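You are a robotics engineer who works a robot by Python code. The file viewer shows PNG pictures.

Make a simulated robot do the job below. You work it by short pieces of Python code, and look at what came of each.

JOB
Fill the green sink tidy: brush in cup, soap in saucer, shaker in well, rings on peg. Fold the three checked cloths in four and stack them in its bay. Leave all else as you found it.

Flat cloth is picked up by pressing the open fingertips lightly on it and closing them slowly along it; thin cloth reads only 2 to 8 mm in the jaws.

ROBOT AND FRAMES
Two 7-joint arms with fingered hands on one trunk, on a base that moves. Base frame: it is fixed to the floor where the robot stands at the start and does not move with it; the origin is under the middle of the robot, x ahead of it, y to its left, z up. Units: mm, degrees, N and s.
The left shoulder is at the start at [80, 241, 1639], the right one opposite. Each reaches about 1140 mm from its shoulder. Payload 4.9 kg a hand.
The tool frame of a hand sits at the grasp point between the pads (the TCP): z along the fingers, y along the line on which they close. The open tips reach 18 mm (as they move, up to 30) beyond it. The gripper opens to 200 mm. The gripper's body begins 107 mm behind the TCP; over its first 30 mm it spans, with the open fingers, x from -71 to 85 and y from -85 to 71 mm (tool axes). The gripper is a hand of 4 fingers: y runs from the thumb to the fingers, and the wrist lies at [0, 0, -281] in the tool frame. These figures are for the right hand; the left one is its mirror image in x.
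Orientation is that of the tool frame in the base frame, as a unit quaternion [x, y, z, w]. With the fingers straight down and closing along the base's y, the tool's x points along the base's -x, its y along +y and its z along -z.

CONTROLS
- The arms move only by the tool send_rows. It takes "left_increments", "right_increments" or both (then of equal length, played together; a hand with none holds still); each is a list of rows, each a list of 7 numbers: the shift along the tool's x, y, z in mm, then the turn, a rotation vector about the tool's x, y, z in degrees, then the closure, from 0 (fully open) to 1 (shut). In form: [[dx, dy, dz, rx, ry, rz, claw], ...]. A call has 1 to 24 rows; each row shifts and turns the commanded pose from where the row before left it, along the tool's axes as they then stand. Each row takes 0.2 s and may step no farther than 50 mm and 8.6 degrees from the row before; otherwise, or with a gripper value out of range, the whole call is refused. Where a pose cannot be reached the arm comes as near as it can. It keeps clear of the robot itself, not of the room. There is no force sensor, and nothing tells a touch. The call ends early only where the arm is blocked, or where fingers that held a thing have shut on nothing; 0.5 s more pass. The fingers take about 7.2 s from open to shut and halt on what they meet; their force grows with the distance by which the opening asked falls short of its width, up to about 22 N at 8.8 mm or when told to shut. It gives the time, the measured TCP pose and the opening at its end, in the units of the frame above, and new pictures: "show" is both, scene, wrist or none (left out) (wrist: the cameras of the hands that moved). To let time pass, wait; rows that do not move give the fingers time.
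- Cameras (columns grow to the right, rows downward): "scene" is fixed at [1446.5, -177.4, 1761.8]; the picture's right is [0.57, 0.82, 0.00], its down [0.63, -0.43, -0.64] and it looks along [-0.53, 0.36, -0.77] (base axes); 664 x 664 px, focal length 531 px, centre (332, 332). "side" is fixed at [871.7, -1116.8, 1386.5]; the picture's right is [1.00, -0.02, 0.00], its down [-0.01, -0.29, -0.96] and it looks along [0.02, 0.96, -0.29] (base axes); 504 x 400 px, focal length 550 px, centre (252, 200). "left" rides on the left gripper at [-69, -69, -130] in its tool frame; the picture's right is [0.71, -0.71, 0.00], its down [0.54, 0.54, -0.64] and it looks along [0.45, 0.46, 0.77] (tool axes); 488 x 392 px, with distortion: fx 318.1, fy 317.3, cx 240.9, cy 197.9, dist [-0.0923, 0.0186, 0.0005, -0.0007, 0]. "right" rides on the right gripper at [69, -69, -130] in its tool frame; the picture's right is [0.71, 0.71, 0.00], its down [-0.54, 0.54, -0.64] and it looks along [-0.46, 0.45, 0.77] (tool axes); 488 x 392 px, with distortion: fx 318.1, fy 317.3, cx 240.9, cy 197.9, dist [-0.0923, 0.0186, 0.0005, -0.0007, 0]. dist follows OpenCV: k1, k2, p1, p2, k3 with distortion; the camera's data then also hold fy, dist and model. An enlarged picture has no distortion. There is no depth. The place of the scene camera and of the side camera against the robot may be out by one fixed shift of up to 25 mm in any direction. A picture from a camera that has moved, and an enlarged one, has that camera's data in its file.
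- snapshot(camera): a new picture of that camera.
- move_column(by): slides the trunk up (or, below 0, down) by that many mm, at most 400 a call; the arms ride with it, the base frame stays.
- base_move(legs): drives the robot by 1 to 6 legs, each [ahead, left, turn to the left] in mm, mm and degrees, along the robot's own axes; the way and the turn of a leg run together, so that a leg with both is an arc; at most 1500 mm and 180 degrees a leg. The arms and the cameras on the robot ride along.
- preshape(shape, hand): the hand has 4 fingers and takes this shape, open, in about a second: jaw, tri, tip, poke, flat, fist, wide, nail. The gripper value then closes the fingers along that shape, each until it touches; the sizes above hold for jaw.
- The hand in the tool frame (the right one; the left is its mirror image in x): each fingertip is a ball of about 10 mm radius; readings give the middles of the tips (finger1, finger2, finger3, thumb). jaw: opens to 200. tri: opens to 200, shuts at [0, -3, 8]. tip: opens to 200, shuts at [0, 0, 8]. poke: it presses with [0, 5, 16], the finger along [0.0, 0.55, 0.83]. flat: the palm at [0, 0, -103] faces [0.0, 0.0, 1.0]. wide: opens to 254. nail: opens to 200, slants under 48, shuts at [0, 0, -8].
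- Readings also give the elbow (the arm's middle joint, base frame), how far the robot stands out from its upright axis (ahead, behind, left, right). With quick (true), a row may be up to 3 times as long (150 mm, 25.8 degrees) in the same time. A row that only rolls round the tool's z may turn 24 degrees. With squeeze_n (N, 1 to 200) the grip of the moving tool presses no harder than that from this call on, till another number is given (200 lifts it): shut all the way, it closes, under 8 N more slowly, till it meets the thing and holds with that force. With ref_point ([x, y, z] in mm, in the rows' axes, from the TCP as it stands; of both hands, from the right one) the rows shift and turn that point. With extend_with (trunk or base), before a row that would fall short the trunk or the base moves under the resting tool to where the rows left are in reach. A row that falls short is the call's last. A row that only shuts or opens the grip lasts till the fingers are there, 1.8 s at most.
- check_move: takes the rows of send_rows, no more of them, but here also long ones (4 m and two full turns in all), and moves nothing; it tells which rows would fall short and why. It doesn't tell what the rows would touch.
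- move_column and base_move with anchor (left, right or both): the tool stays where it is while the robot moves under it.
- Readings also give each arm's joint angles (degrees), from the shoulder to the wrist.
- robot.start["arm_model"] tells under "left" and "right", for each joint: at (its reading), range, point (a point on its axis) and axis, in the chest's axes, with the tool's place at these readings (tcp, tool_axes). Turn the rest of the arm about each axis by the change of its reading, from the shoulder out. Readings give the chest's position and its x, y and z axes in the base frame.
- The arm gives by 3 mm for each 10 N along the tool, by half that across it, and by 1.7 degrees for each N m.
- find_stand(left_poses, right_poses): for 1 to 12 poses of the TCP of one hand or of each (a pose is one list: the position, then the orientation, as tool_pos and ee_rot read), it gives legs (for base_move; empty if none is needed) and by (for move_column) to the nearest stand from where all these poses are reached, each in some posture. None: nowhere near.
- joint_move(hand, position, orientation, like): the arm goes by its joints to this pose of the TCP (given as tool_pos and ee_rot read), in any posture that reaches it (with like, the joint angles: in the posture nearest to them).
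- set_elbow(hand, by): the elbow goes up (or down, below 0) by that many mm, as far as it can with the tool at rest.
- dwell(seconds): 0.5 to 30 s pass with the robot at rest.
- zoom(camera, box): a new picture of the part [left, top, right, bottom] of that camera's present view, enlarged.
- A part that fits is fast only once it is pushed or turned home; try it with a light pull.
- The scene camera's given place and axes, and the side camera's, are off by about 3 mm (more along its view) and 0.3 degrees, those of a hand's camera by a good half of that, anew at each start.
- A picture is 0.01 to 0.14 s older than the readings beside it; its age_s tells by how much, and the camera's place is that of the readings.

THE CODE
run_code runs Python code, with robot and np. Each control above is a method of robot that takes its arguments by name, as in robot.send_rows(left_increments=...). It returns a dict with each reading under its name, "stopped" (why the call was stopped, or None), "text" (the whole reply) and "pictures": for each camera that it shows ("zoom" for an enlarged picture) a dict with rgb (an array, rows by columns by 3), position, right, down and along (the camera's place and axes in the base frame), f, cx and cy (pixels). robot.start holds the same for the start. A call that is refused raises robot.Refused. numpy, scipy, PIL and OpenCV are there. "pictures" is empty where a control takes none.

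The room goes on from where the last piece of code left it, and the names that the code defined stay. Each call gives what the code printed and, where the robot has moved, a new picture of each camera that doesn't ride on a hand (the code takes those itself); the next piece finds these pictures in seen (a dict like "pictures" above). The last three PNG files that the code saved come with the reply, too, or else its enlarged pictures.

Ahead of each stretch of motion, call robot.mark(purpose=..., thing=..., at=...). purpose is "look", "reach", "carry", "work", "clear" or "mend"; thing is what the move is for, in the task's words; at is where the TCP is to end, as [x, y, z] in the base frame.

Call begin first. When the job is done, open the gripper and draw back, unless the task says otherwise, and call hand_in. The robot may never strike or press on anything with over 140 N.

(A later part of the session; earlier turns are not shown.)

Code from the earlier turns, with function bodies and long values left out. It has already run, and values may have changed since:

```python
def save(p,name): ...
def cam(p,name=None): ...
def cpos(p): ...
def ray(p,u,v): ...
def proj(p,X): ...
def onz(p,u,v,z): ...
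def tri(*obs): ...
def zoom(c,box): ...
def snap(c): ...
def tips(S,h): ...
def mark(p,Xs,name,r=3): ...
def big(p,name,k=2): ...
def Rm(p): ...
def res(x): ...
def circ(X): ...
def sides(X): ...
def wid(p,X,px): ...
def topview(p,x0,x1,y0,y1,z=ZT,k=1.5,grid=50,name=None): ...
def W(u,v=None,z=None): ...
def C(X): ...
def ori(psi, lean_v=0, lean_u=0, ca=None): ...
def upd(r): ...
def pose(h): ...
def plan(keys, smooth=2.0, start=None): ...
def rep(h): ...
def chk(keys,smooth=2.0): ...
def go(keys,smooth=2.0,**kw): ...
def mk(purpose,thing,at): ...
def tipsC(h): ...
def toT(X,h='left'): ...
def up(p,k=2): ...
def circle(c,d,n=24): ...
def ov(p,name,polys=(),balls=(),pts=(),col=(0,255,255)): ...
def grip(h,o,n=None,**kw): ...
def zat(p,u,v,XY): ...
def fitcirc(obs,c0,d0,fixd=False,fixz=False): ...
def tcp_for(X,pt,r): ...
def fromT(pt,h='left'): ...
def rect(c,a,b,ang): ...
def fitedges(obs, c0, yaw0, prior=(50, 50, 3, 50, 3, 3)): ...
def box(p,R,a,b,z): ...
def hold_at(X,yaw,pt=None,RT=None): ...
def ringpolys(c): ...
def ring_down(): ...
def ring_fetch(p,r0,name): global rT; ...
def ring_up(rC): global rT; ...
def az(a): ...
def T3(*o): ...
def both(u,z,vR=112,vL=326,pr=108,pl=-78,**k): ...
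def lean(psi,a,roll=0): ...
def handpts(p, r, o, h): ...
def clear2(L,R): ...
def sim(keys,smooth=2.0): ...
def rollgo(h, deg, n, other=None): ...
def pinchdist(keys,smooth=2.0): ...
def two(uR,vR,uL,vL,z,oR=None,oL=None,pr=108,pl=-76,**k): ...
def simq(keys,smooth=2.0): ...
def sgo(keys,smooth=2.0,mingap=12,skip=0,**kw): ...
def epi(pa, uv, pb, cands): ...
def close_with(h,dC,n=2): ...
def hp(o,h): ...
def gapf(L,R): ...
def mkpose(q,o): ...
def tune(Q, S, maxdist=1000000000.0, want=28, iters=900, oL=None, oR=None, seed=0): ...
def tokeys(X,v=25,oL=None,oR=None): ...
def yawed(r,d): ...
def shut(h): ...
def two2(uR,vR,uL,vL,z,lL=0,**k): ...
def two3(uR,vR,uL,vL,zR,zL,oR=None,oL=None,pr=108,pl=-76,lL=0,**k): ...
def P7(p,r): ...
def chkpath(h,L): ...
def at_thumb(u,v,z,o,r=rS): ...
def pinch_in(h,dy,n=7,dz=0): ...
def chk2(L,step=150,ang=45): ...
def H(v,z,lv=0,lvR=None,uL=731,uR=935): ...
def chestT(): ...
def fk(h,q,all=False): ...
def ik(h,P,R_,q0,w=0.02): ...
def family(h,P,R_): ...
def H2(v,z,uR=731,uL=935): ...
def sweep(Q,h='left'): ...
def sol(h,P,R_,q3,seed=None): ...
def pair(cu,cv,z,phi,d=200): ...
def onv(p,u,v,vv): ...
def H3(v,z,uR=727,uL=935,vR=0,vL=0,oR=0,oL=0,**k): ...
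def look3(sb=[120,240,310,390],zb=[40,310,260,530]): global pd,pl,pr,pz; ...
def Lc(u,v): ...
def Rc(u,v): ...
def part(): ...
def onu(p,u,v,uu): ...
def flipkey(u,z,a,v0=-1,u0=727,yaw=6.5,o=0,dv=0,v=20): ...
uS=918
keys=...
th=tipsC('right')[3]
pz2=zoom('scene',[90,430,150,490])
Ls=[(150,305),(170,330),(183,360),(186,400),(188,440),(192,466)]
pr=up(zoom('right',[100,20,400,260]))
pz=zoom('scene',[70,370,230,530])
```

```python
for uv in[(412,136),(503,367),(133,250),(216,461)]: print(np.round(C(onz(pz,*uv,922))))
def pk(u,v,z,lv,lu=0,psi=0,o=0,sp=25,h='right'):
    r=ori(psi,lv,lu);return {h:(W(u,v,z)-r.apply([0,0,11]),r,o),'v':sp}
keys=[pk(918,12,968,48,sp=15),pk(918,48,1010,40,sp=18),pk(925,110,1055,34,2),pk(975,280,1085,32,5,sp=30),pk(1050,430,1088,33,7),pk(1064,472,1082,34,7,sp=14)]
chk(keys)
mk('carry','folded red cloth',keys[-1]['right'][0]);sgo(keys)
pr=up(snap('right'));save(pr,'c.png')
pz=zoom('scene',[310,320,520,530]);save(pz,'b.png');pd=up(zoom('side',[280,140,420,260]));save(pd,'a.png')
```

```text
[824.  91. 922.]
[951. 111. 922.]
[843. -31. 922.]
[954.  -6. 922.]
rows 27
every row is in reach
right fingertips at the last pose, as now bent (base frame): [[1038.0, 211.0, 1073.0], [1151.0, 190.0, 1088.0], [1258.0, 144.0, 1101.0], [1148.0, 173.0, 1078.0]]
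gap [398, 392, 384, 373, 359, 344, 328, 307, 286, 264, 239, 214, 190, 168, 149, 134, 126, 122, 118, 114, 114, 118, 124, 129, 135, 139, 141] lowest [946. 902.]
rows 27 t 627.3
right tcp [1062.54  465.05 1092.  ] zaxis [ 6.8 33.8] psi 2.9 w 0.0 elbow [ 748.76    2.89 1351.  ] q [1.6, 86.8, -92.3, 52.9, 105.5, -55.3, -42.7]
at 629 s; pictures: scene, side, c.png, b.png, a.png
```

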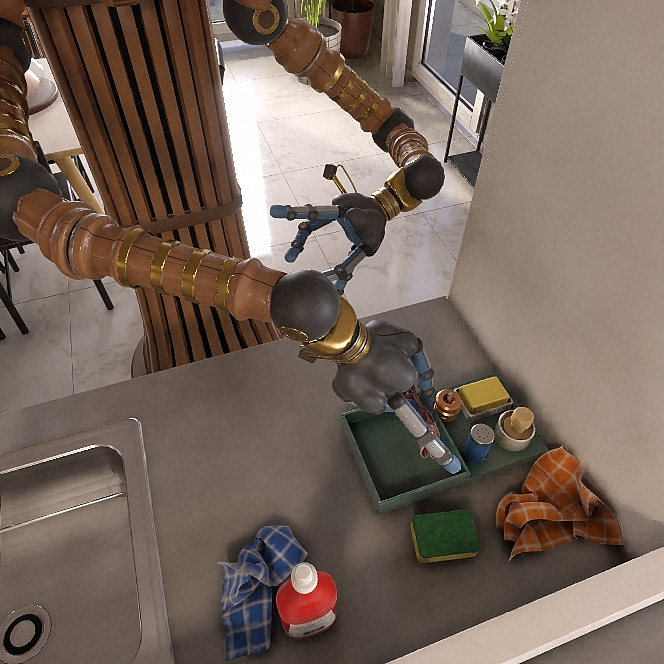

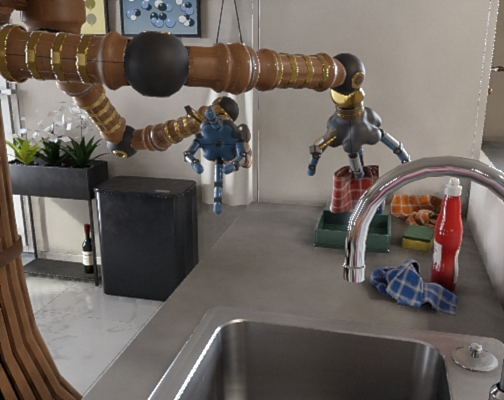

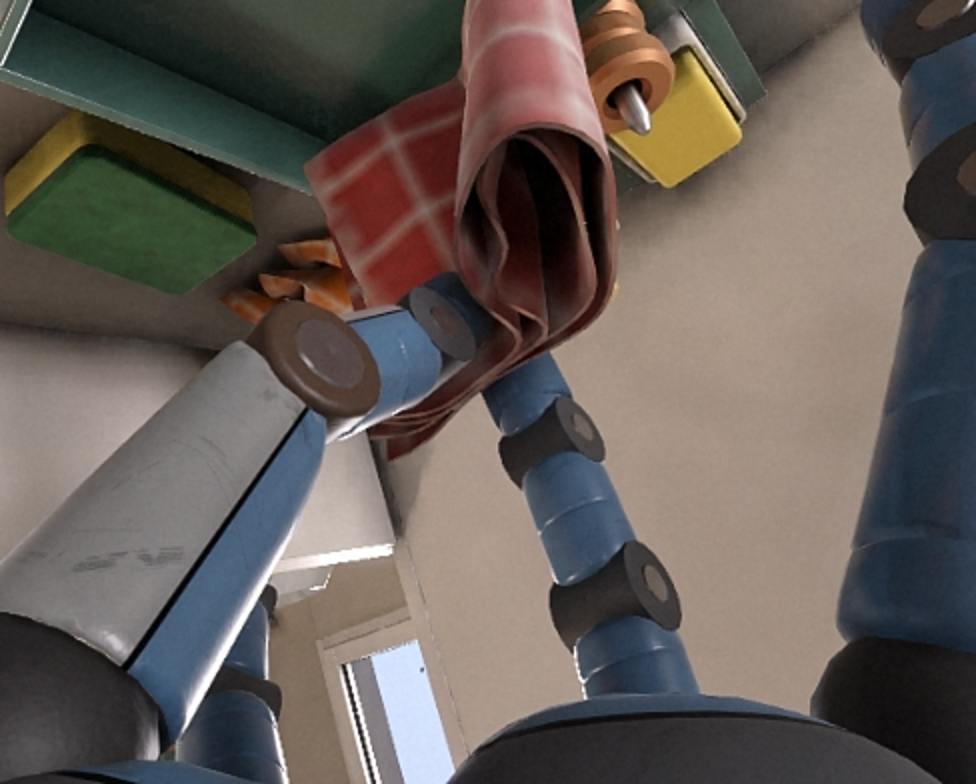

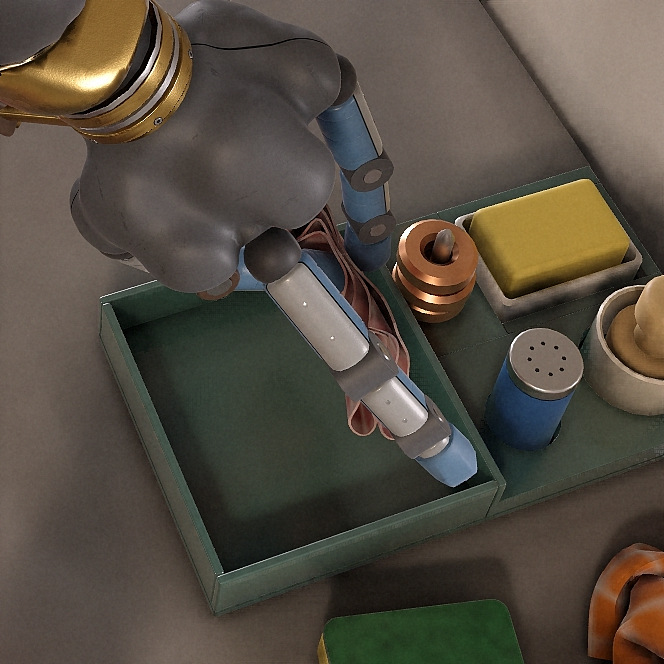

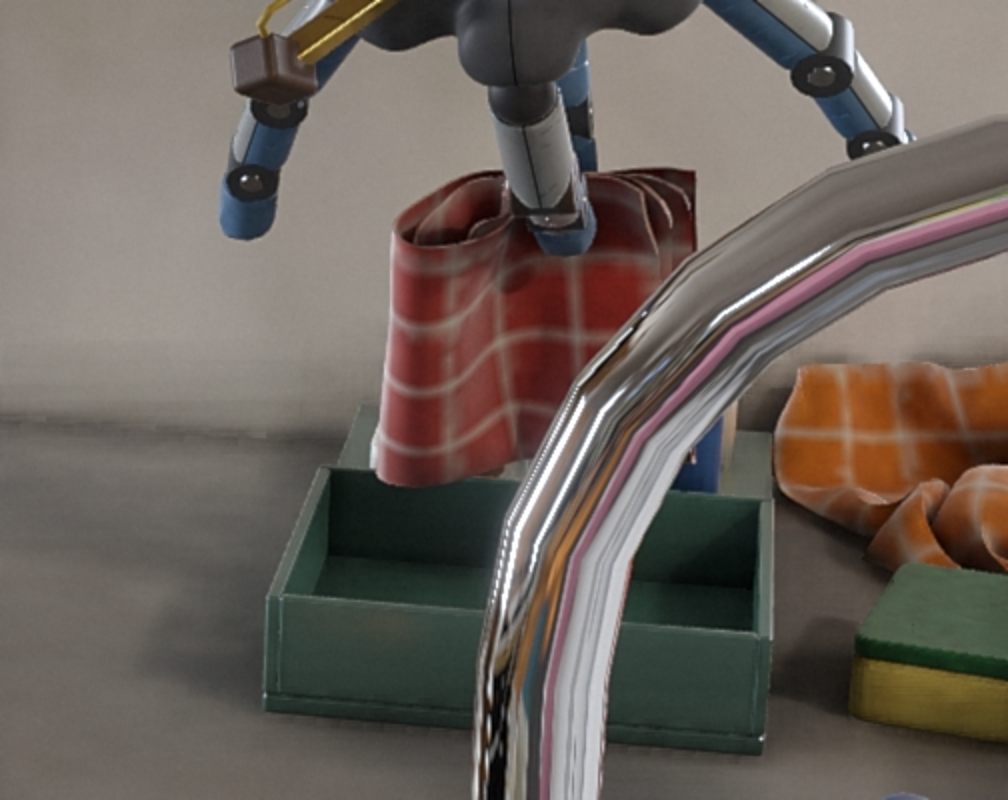

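```python
print('far bottom');T3((pr,305,165),(pz,362,434))
T3((pr,305,165),(pz,392,437))
print('near top');T3((pr,545,126),(pd,405,243))
print('mid bottom');T3((pr,462,75),(pd,520,465))
for vv in(440,460,480): print(np.round(onv(pd,400,485,vv)),np.round(onv(pd,372,450,vv)))
pl=up(snap('left'));save(pl,'a.png')
ov(pr,'b.png',polys=[np.array([ray(pd,*uv)[0]+ray(pd,*uv)[1]*t for t in np.linspace(1300,1500,20)]) for uv in[(400,485),(372,450),(440,485)]])
```

```text
far bottom
[1108.91  471.03  985.83] [1.6, 1.6]
[1114.72  482.64  978.35] [6.4, 6.4]
near top
[1010.16  427.87 1075.98] [0.9, 0.9]
mid bottom
[1051.63  499.1   974.78] [1.2, 1.2]
[1011.  440.  981.] [1000.  440.  994.]
[1009.  460.  975.] [998. 460. 988.]
[1007.  480.  968.] [996. 480. 981.]
at 629 s; pictures: a.png, b.png
```

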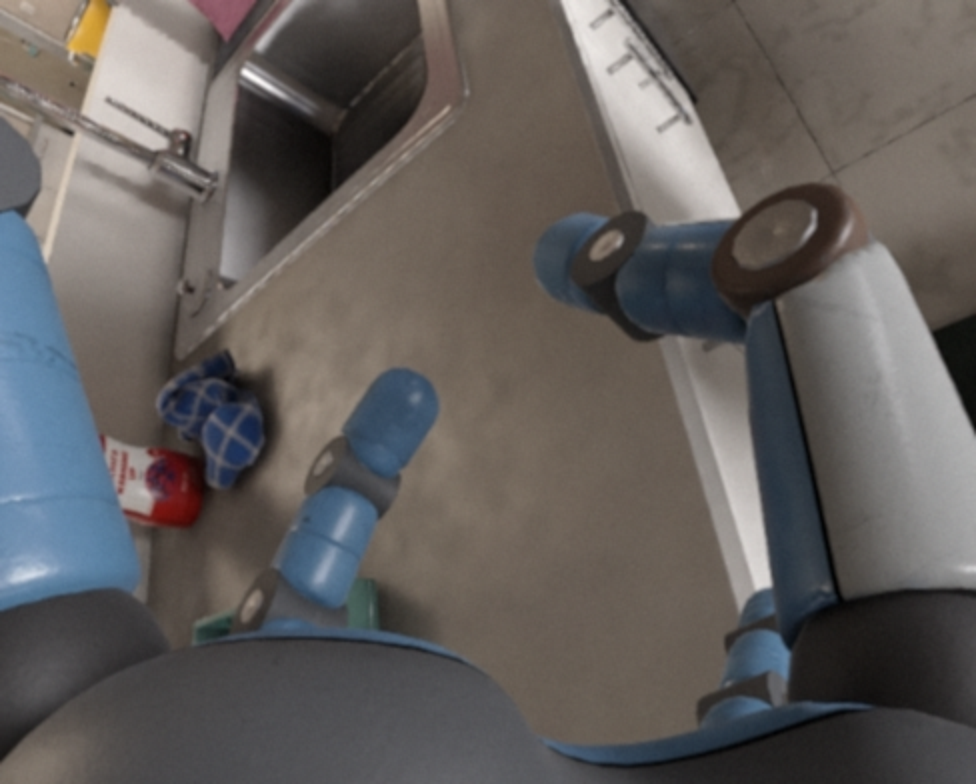

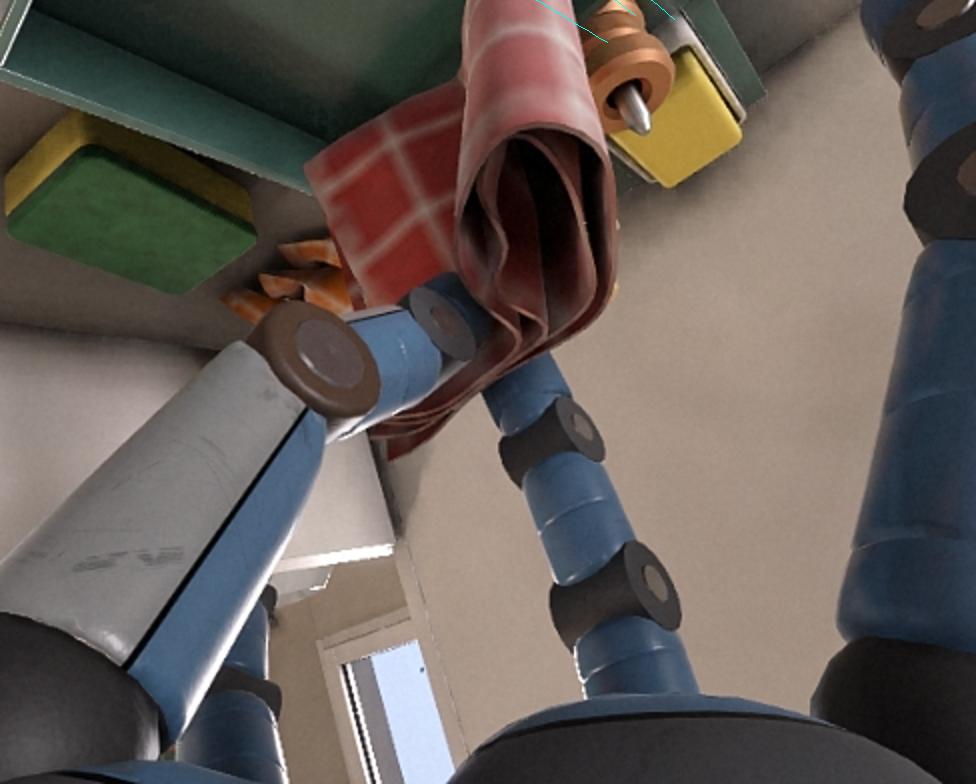

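```python
def pk2(u,v,z,lv,lu=0,yaw=0,o=0,sp=15,h='right'):
    r=yawed(ori(0,lv,lu),yaw);return {h:(W(u,v,z)-r.apply([0,0,11]),r,o),'v':sp,'w':4}
keys=[pk2(1066,492,1060,27,5,-8),pk2(1066,500,1028,25,5,-9,sp=10)]
chk(keys)
mk('carry','folded red cloth',keys[-1]['right'][0]);sgo(keys)
def lookbay():
    global pr,pz,pd
    pr=up(snap('right'));save(pr,'c.png')
    pz=zoom('scene',[320,350,500,530]);save(pz,'b.png');pd=up(zoom('side',[290,165,410,260]));save(pd,'a.png')
lookbay()
```

```text
rows 9
every row is in reach
right fingertips at the last pose, as now bent (base frame): [[1053.0, 255.0, 1023.0], [1163.0, 217.0, 1032.0], [1262.0, 157.0, 1042.0], [1155.0, 199.0, 1024.0]]
gap [142, 145, 150, 155, 159, 157, 155, 153, 153] lowest [ 946. 1012.]
rows 9 t 631.0
right tcp [1064.   496.3 1037.4] zaxis [ 8.4 23.8] psi -8.3 w 0.0 elbow [ 730.3    91.12 1341.  ] q [-9.9, 85.8, -96.0, 39.0, 101.4, -59.0, -32.8]
at 631 s; pictures: scene, side, c.png, b.png, a.png
```

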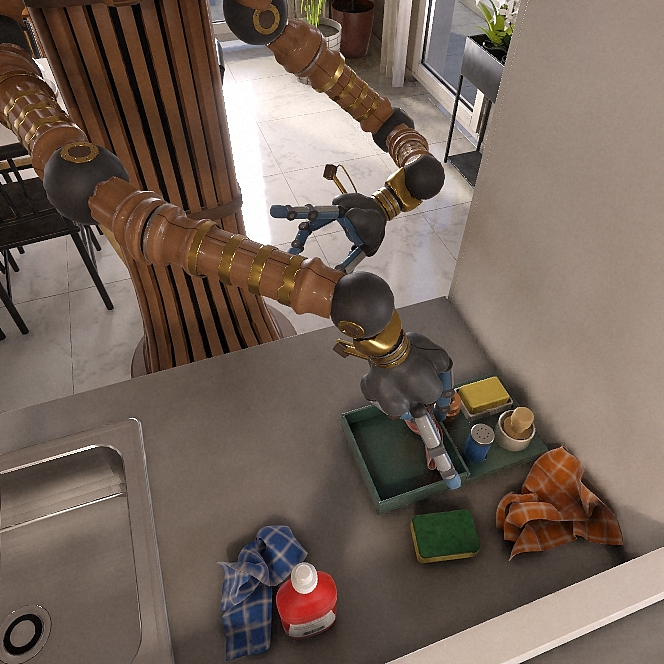

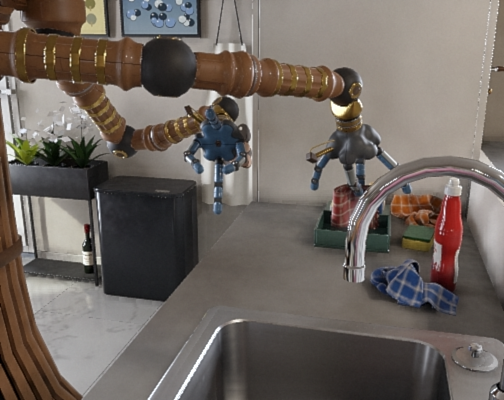

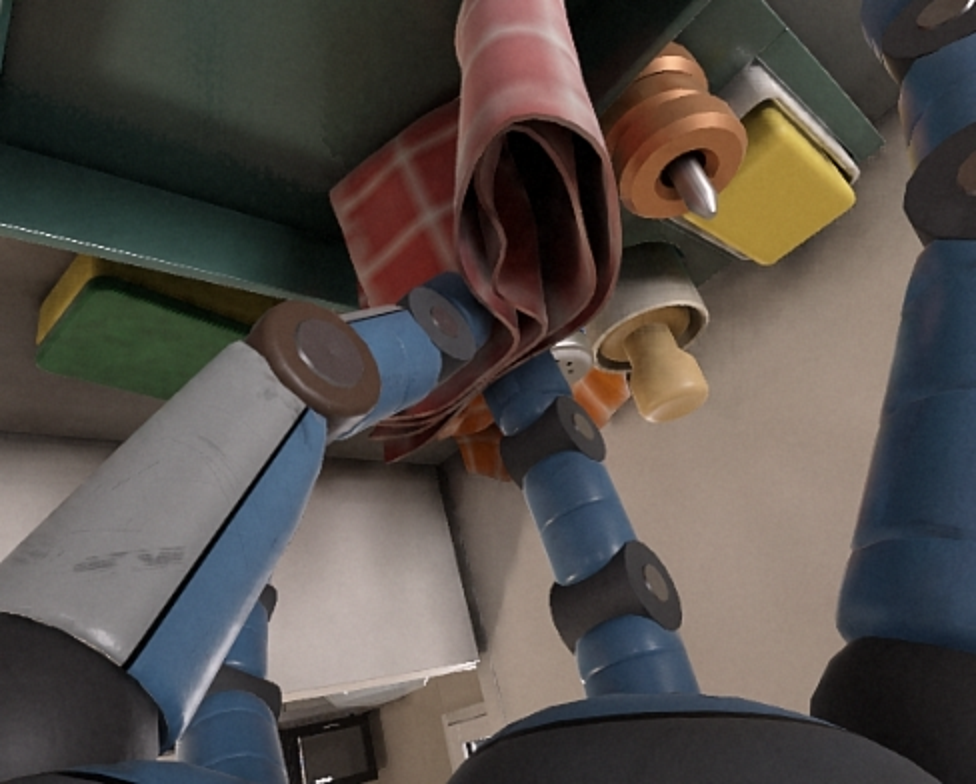

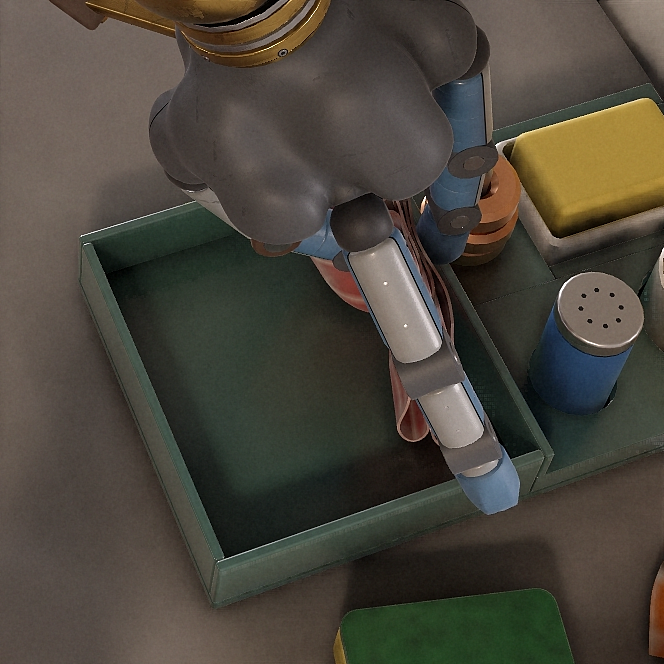

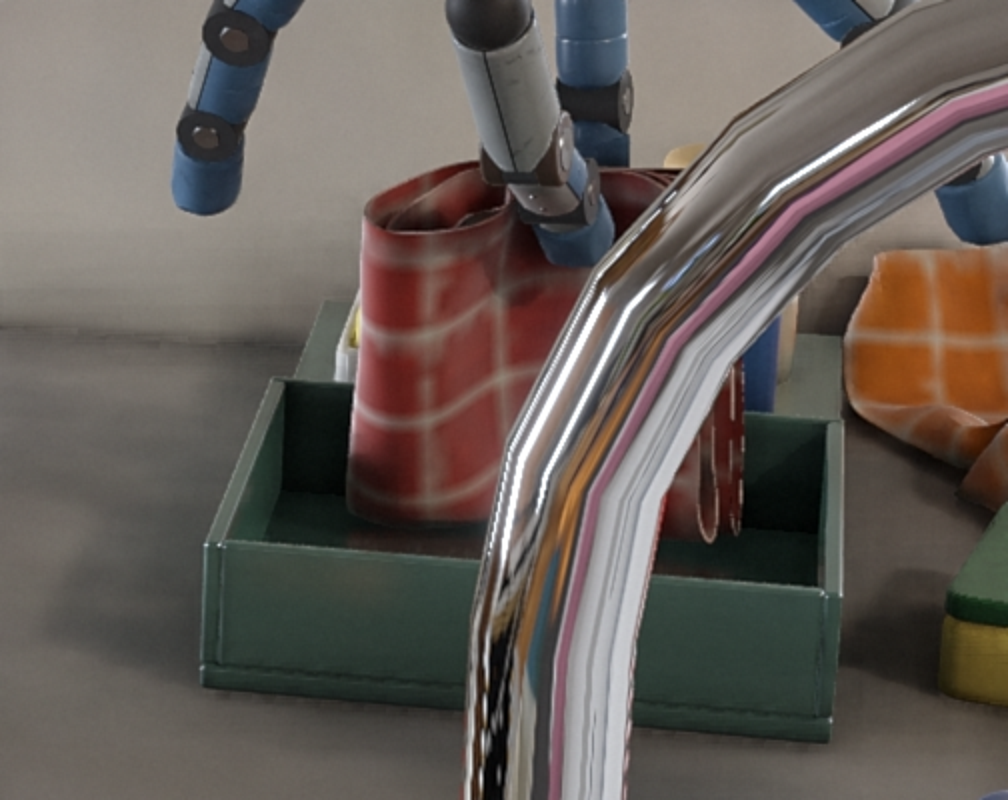

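```python
print('far bottom');T3((pr,331,190),(pz,413,440),(pd,709,542))
print('near top');T3((pr,520,117),(pd,375,224))
for uv in[(352,512),(420,527),(480,520),(737,535)]: print(np.round(C(onz(pd,*uv,921))))
for uv in[(313,258),(330,285),(365,310)]: print(np.round(C(onz(pz,*uv,921))))
for uv in[(400,135),(458,100),(458,40)]: print(np.round(C(onz(pr,*uv,921))))
```

```text
far bottom
[1109.3   492.69  929.29] [1.7, 1.7, 1.1]
near top
[1007.25  462.11 1028.92] [0.3, 0.3]
[1000.  515.  921.]
[1021.  507.  921.]
[1039.  518.  921.]
[1116.  524.  921.]
[1002.  493.  921.]
[1019.  495.  921.]
[1037.  505.  921.]
[1082.  506.  921.]
[1059.  517.  921.]
[1040.  503.  921.]
at 631 s; pictures: none, as the robot has not moved
```

```python
keys=[pk2(1067,468,1019,30,3,-9,sp=12),pk2(1068,441,999,36,1,-9,sp=12),pk2(1069,430,976,34,2,-9,sp=10)]
chk(keys)
mk('carry','folded red cloth',keys[-1]['right'][0]);sgo(keys)
lookbay()
```

```text
rows 11
every row is in reach
right fingertips at the last pose, as now bent (base frame): [[1037.0, 184.0, 976.0], [1148.0, 148.0, 982.0], [1248.0, 88.0, 985.0], [1141.0, 131.0, 971.0]]
gap [153, 157, 163, 164, 164, 166, 169, 172, 177, 181, 182] lowest [946. 963.]
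rows 11 t 633.7
right tcp [1068.1  424.2  985. ] zaxis [ 7.1 33.3] psi -7.9 w 0.0 elbow [ 744.28  -19.01 1295.  ] q [4.4, 80.0, -95.4, 52.6, 104.3, -49.9, -38.8]
at 634 s; pictures: scene, side, c.png, b.png, a.png
```

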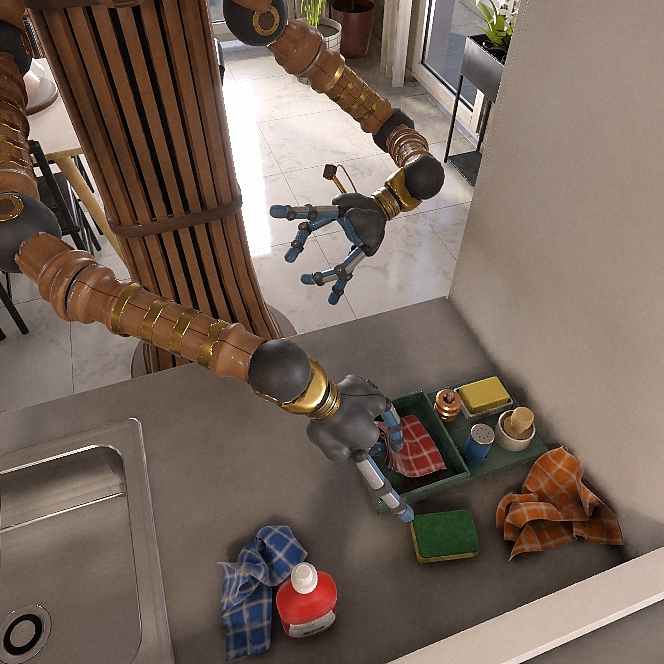

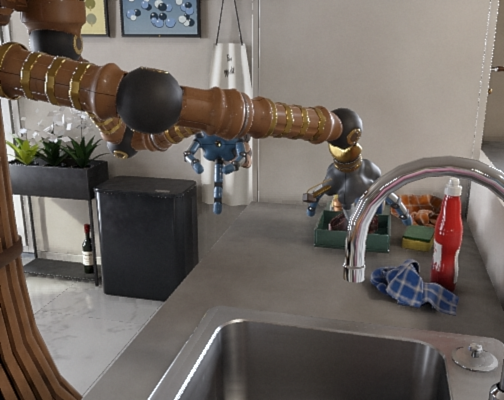

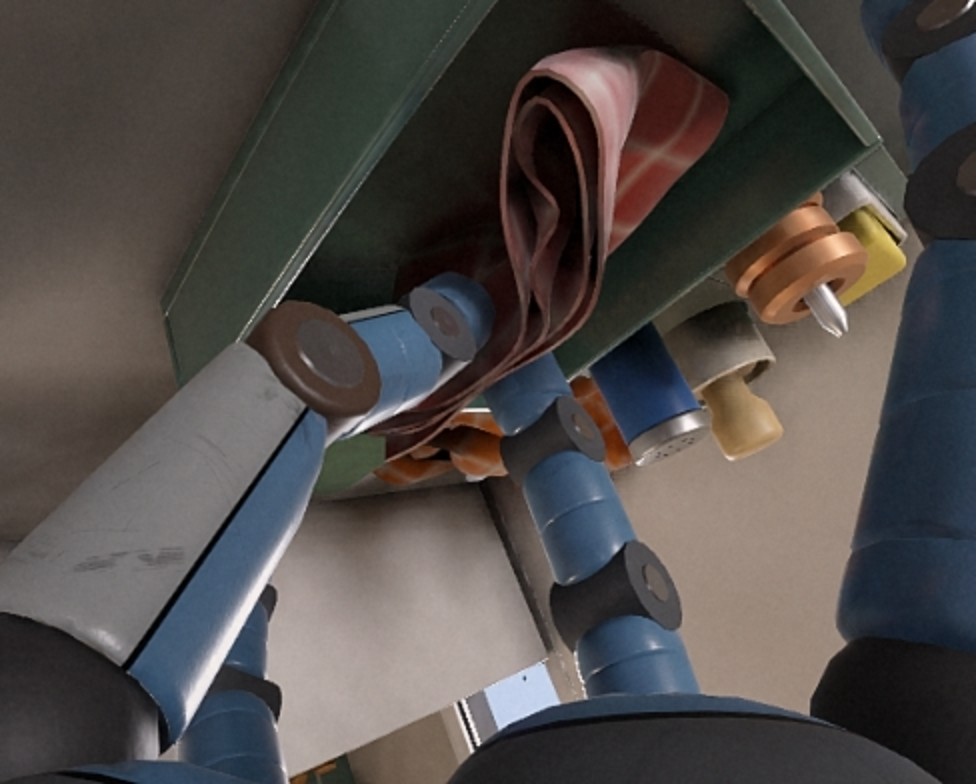

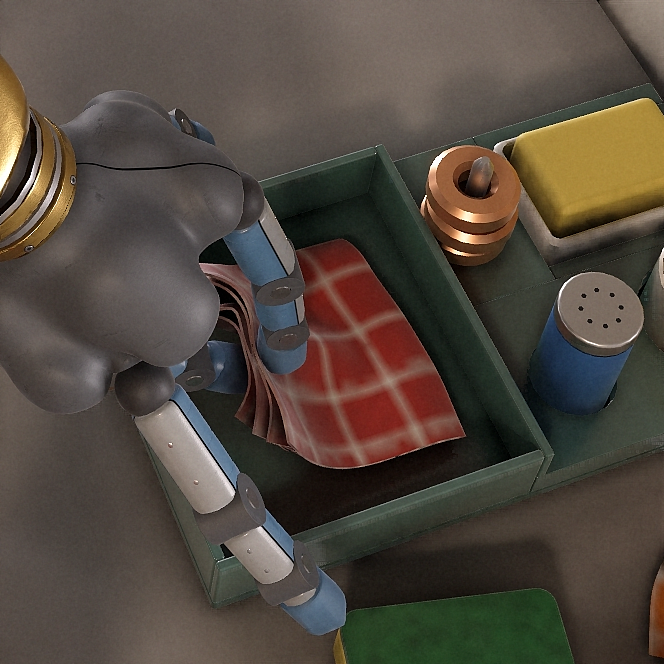

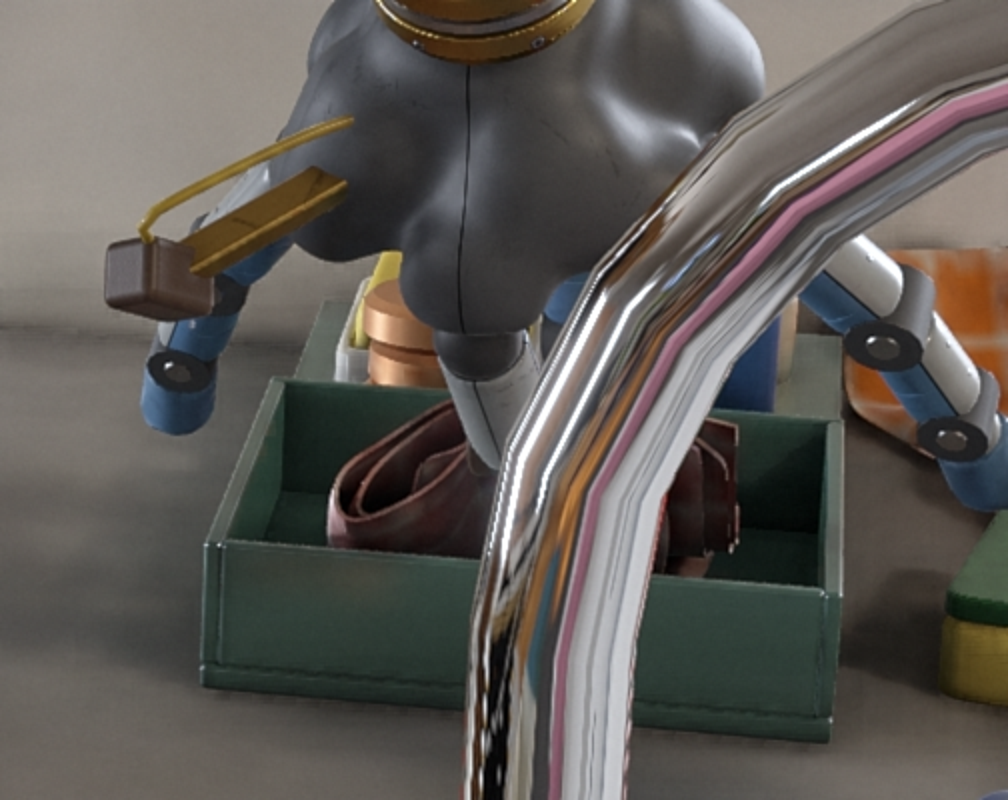

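```python
for uv in[(345,240),(385,285),(425,350),(466,436),(400,455),(350,467)]: print(np.round(C(onz(pz,*uv,924))))
print('near back');T3((pz,347,241),(pr,728,97))
print('near front');T3((pd,334,500),(pr,535,68))
print('far front top');T3((pz,290,445),(pd,738,425),(pr,372,472))
print(tipsC('right'))
```

```text
[1000.  512.  924.]
[1029.  519.  924.]
[1067.  522.  924.]
[1114.  520.  924.]
[1112.  487.  924.]
[1110.  463.  924.]
near back
[997.3  514.41 919.29] [0.7, 0.7]
near front
[1005.57  390.17  967.33] [0.1, 0.1]
far front top
[1116.93  420.39  990.4 ] [2.3, 2.6, 2.6]
[[ 954.47  447.13  976.19]
 [1071.05  439.26  980.92]
 [1183.84  408.68  984.16]
 [1068.4   421.94  970.6 ]]
at 634 s; pictures: none, as the robot has not moved
```

```python
keys=[pk2(1071,436,956,25,3,-8,sp=8)]
chk(keys)
mk('carry','folded red cloth',keys[-1]['right'][0]);sgo(keys)
th=tipsC('right')[3];print(th);r=yawed(ori(0,22,3),-8)
keys=[{'right':at_thumb(th[0],th[1],th[2]+2,26,r),'n':6},{'right':at_thumb(th[0],th[1]-8,th[2]+22,32,r),'v':8},{'right':at_thumb(th[0]-4,th[1]-24,th[2]+60,36,r),'v':14}]
chk(keys)
mk('clear','folded red cloth',keys[-1]['right'][0]);sgo(keys,smooth=1.0)
lookbay()
```

```text
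rows 5
every row is in reach
right fingertips at the last pose, as now bent (base frame): [[1040.0, 189.0, 955.0], [1151.0, 153.0, 960.0], [1252.0, 95.0, 966.0], [1144.0, 136.0, 952.0]]
gap [183, 186, 189, 191, 192] lowest [946. 944.]
rows 5 t 635.0
right tcp [1070.05  431.24  966.4 ] zaxis [ 6.  24.4] psi -7.5 w 0.0 elbow [ 738.67   40.56 1303.  ] q [-3.3, 81.3, -97.3, 42.4, 103.0, -56.6, -38.8]
[1070.09  426.76  952.53]
rows 14
every row is in reach
right fingertips at the last pose, as now bent (base frame): [[1037.0, 183.0, 1018.0], [1148.0, 148.0, 1023.0], [1249.0, 90.0, 1031.0], [1140.0, 130.0, 1016.0]]
gap [192, 165, 165, 165, 165, 165, 163, 158, 153, 146, 138, 130, 127] lowest [946. 944.]
rows 13 t 638.0
right tcp [1068.13  425.66 1029.9 ] zaxis [ 5.9 21.1] psi -7.4 w 35.9 elbow [ 744.09   35.8  1346.  ] q [-2.7, 87.1, -98.3, 45.8, 103.5, -62.0, -34.7]
at 638 s; pictures: scene, side, c.png, b.png, a.png
```

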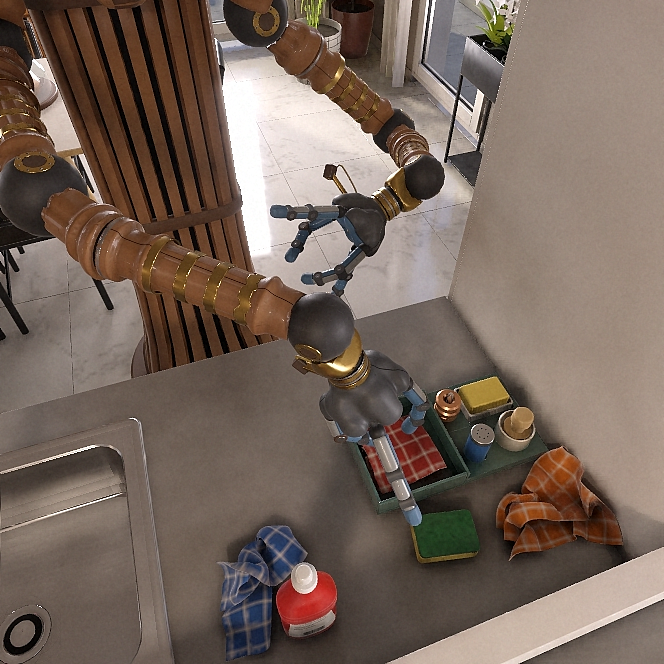

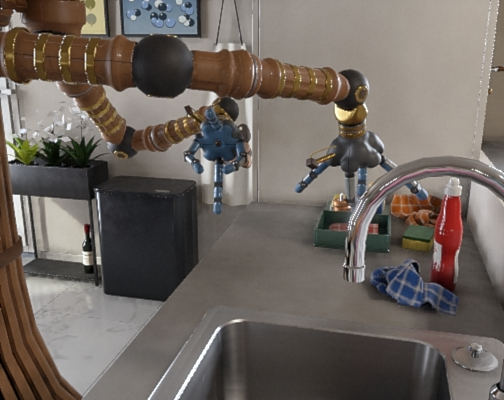

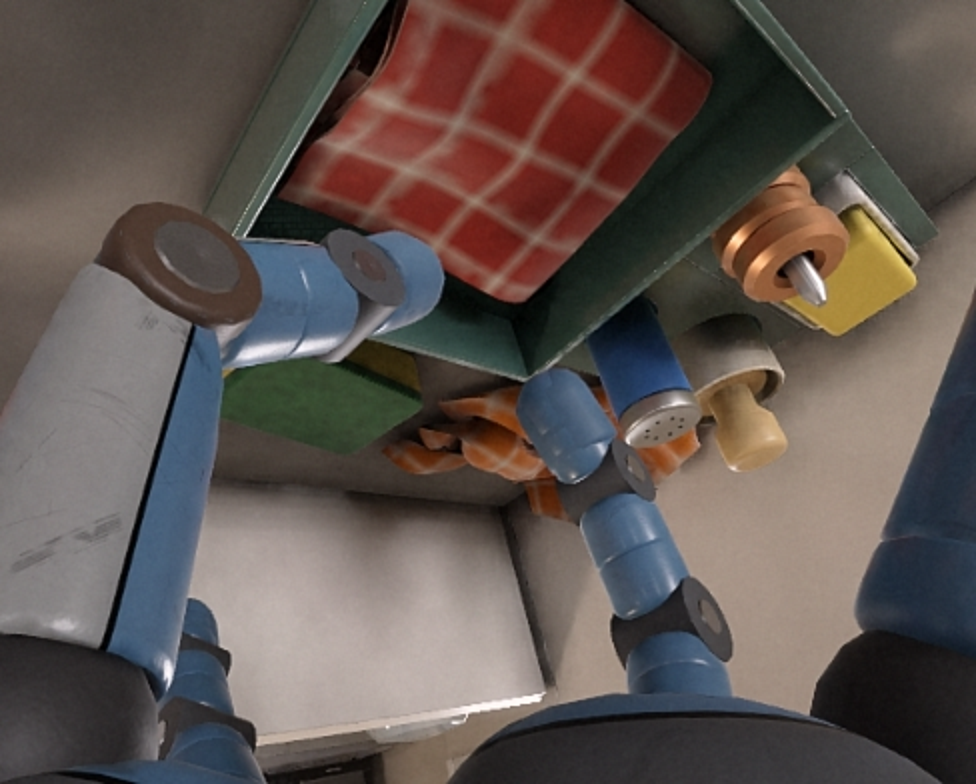

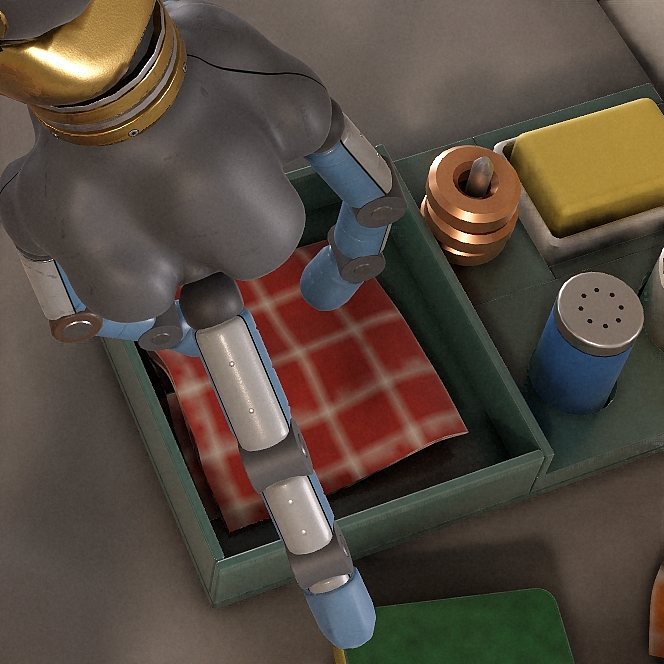

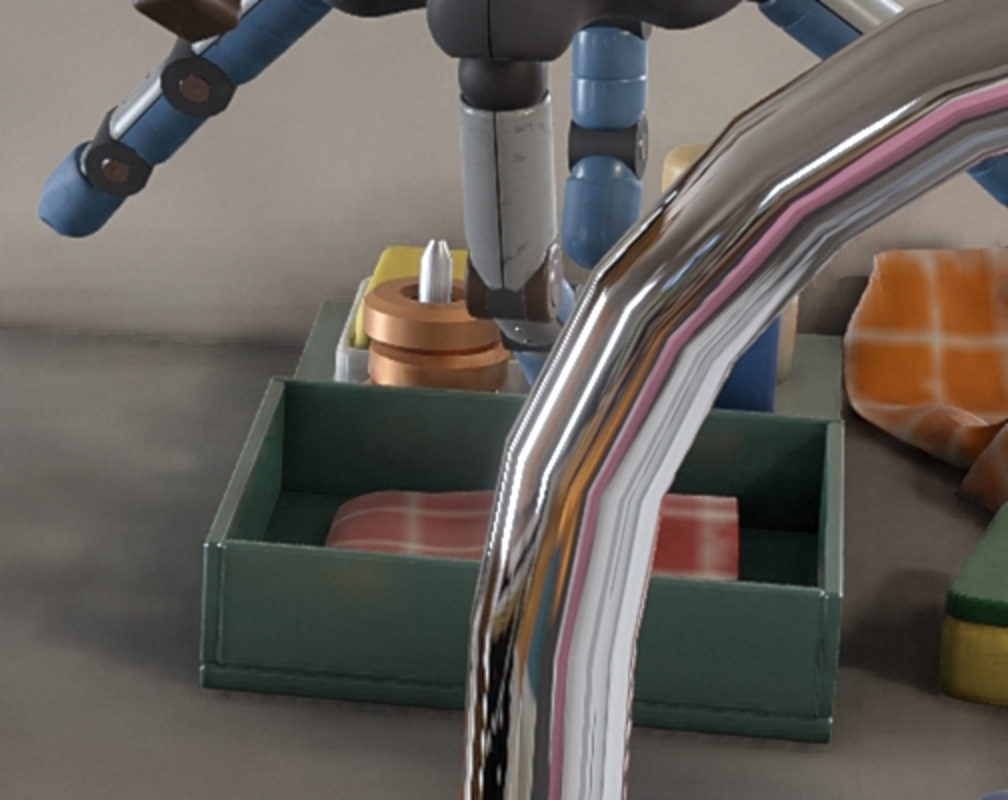

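```python
pz=zoom('scene',[195,510,349,664]);save(pz,'b.png');pd=up(zoom('side',[360,240,470,327]));save(pd,'a.png')
pl=up(zoom('left',[60,160,160,260]));save(pl,'c.png')
```

```text
at 638 s; pictures: b.png, a.png, c.png
```

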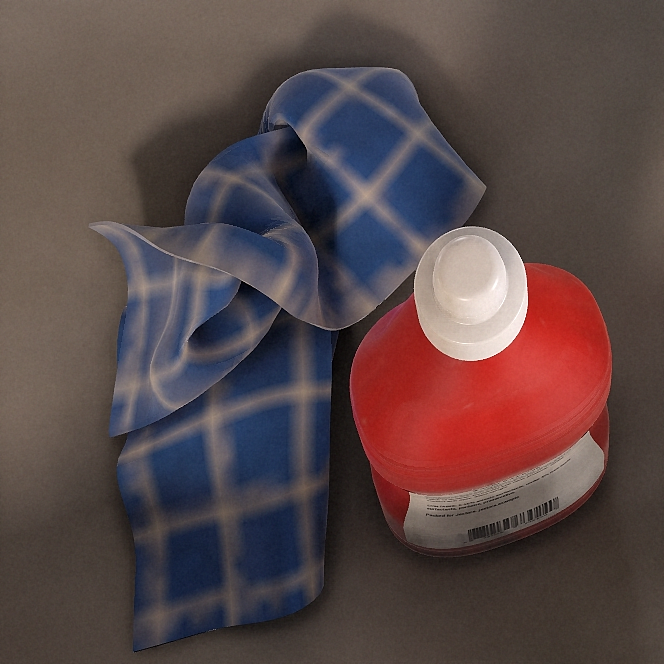

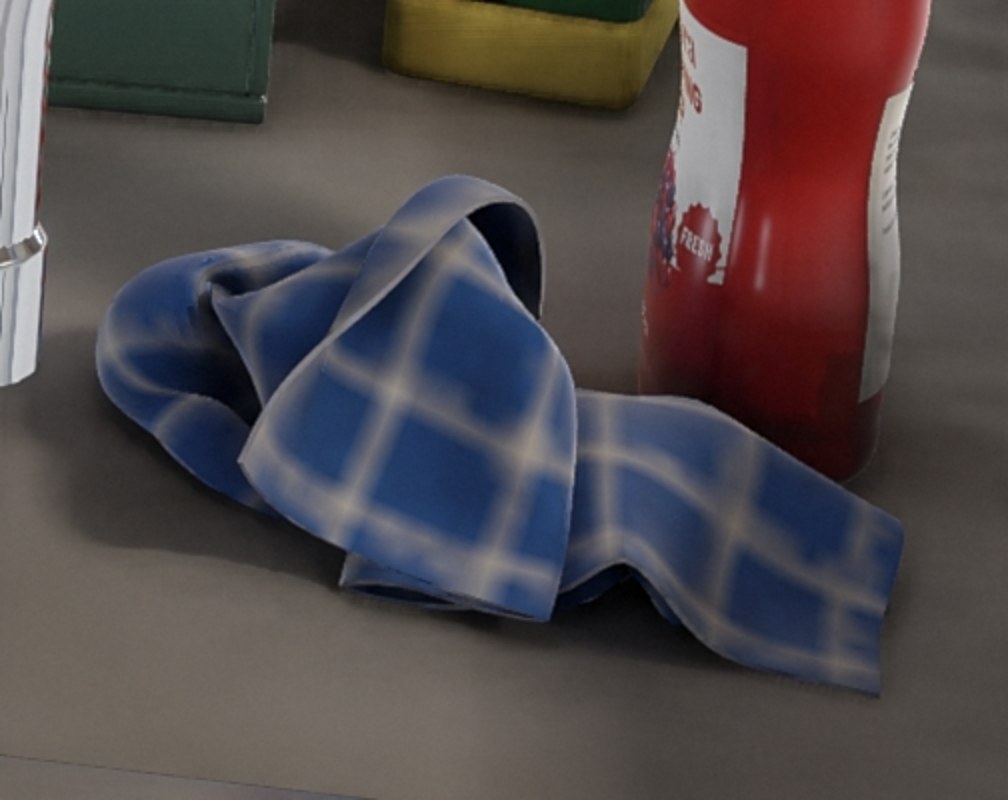

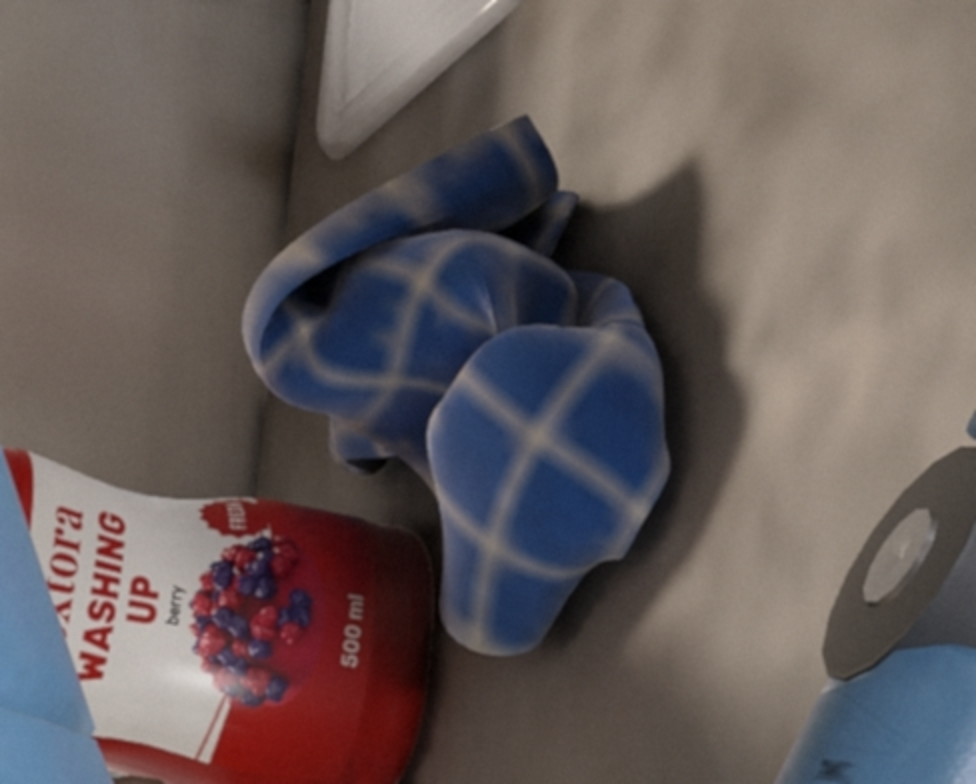

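```python
K=T3((pz,90,226),(pd,240,463),(pl,525,116))
print('other end');T3((pz,111,436),(pd,550,620))
L1=[(240,463),(255,420),(285,378),(330,335),(380,300),(420,260),(465,215)]
for uv in[(110,222),(135,232),(165,252),(205,265),(240,280)]: epi(pz,uv,pd,L1)
L2=[(240,463),(255,487),(275,511),(345,548),(450,595),(550,620)]
print('edge2')
for uv in[(105,236),(120,252),(128,290),(119,335),(114,390)]: epi(pz,uv,pd,L2)
print('lower corner');T3((pd,341,585),(pl,577,196))
print('bulge');T3((pd,213,290),(pz,187,215))
```

```text
[1141.26  118.92  939.46] [0.8, 0.8, 1.1]
other end
[1203.69  110.52  917.33] [0.0, 0.0]
0.0 [1147.96  127.52  954.12] [278.79 386.69]
0.0 [1156.83  135.58  962.42] [326.9  337.97]
0.0 [1169.25  144.37  971.2 ] [392.41 287.59]
0.0 [1180.64  156.51  980.74] [452.59 227.41]
2.5 [1185.6   166.5   978.42] [463.45 216.55]
edge2
0.0 [1144.83  123.04  933.37] [255. 487.]
0.0 [1149.68  126.29  926.77] [277.41 512.28]
0.1 [1161.23  125.91  921.72] [332.93 541.62]
0.2 [1173.86  119.8   919.73] [395.69 570.69]
0.2 [1189.91  114.4   917.54] [477.59 601.9 ]
lower corner
[1162.77  122.92  912.79] [1.0, 1.0]
bulge
[1144.2   154.48  958.23] [11.1, 11.1]
at 638 s; pictures: none, as the robot has not moved
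```

```python
Ld=[(213,290),(225,325),(245,360),(262,400)]
for uv in[(187,215),(195,185),(215,158),(245,138)]: epi(pz,uv,pd,Ld)
Ll=[(400,240),(470,228),(530,248),(570,280),(578,310)]
print('by left cam')
for uv in[(187,215),(195,185),(215,158),(245,138)]: epi(pz,uv,pl,Ll)
T3((pz,262,165),(pd,213,290),(pl,497,330))
print('bottle side');
for z in(930,1000,1040): print(np.round(C(onz(pz,350,390,z))),np.round(C(onz(pz,385,520,z))))
r=ori(8,-10,12);g=W(1155,128,943);P=g-r.apply([0,0,10])
bl=[P+r.apply([0,s*21,8]) for s in(1,-1)]
ov(pz,'b.png',balls=bl,pts=[g]);ov(pl,'c.png',balls=bl,pts=[g]);ov(pd,'a.png',balls=bl,pts=[g])
chkpath('right',[(W(1080,280,1080),ori(0,5,10)),(P-r.apply([0,0,70]),r),(P,r)])
```

```text
1.9 [1147.25  152.2   938.89] [262. 400.]
0.0 [1142.19  157.14  944.57] [247.93 366.9 ]
0.0 [1137.22  166.02  949.17] [226.38 327.41]
0.0 [1134.6   177.61  951.05] [215.07 296.03]
by left cam
0.0 [1155.69  153.1   957.91] [414.48 237.52]
0.0 [1148.46  158.13  962.42] [409.66 238.34]
0.0 [1131.52  165.34  933.24] [556.21 268.97]
0.0 [1126.95  176.97  929.73] [577.17 306.9 ]
[1138.33  182.66  946.13] [5.5, 5.6, 2.0]
bottle side
[1220.  191.  930.] [1261.  191.  930.]
[1237.  192. 1000.] [1275.  192. 1000.]
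[1247.  192. 1040.] [1283.  192. 1040.]
5 every row is in reach
at 638 s; pictures: scene, side, b.png, c.png, a.png
```

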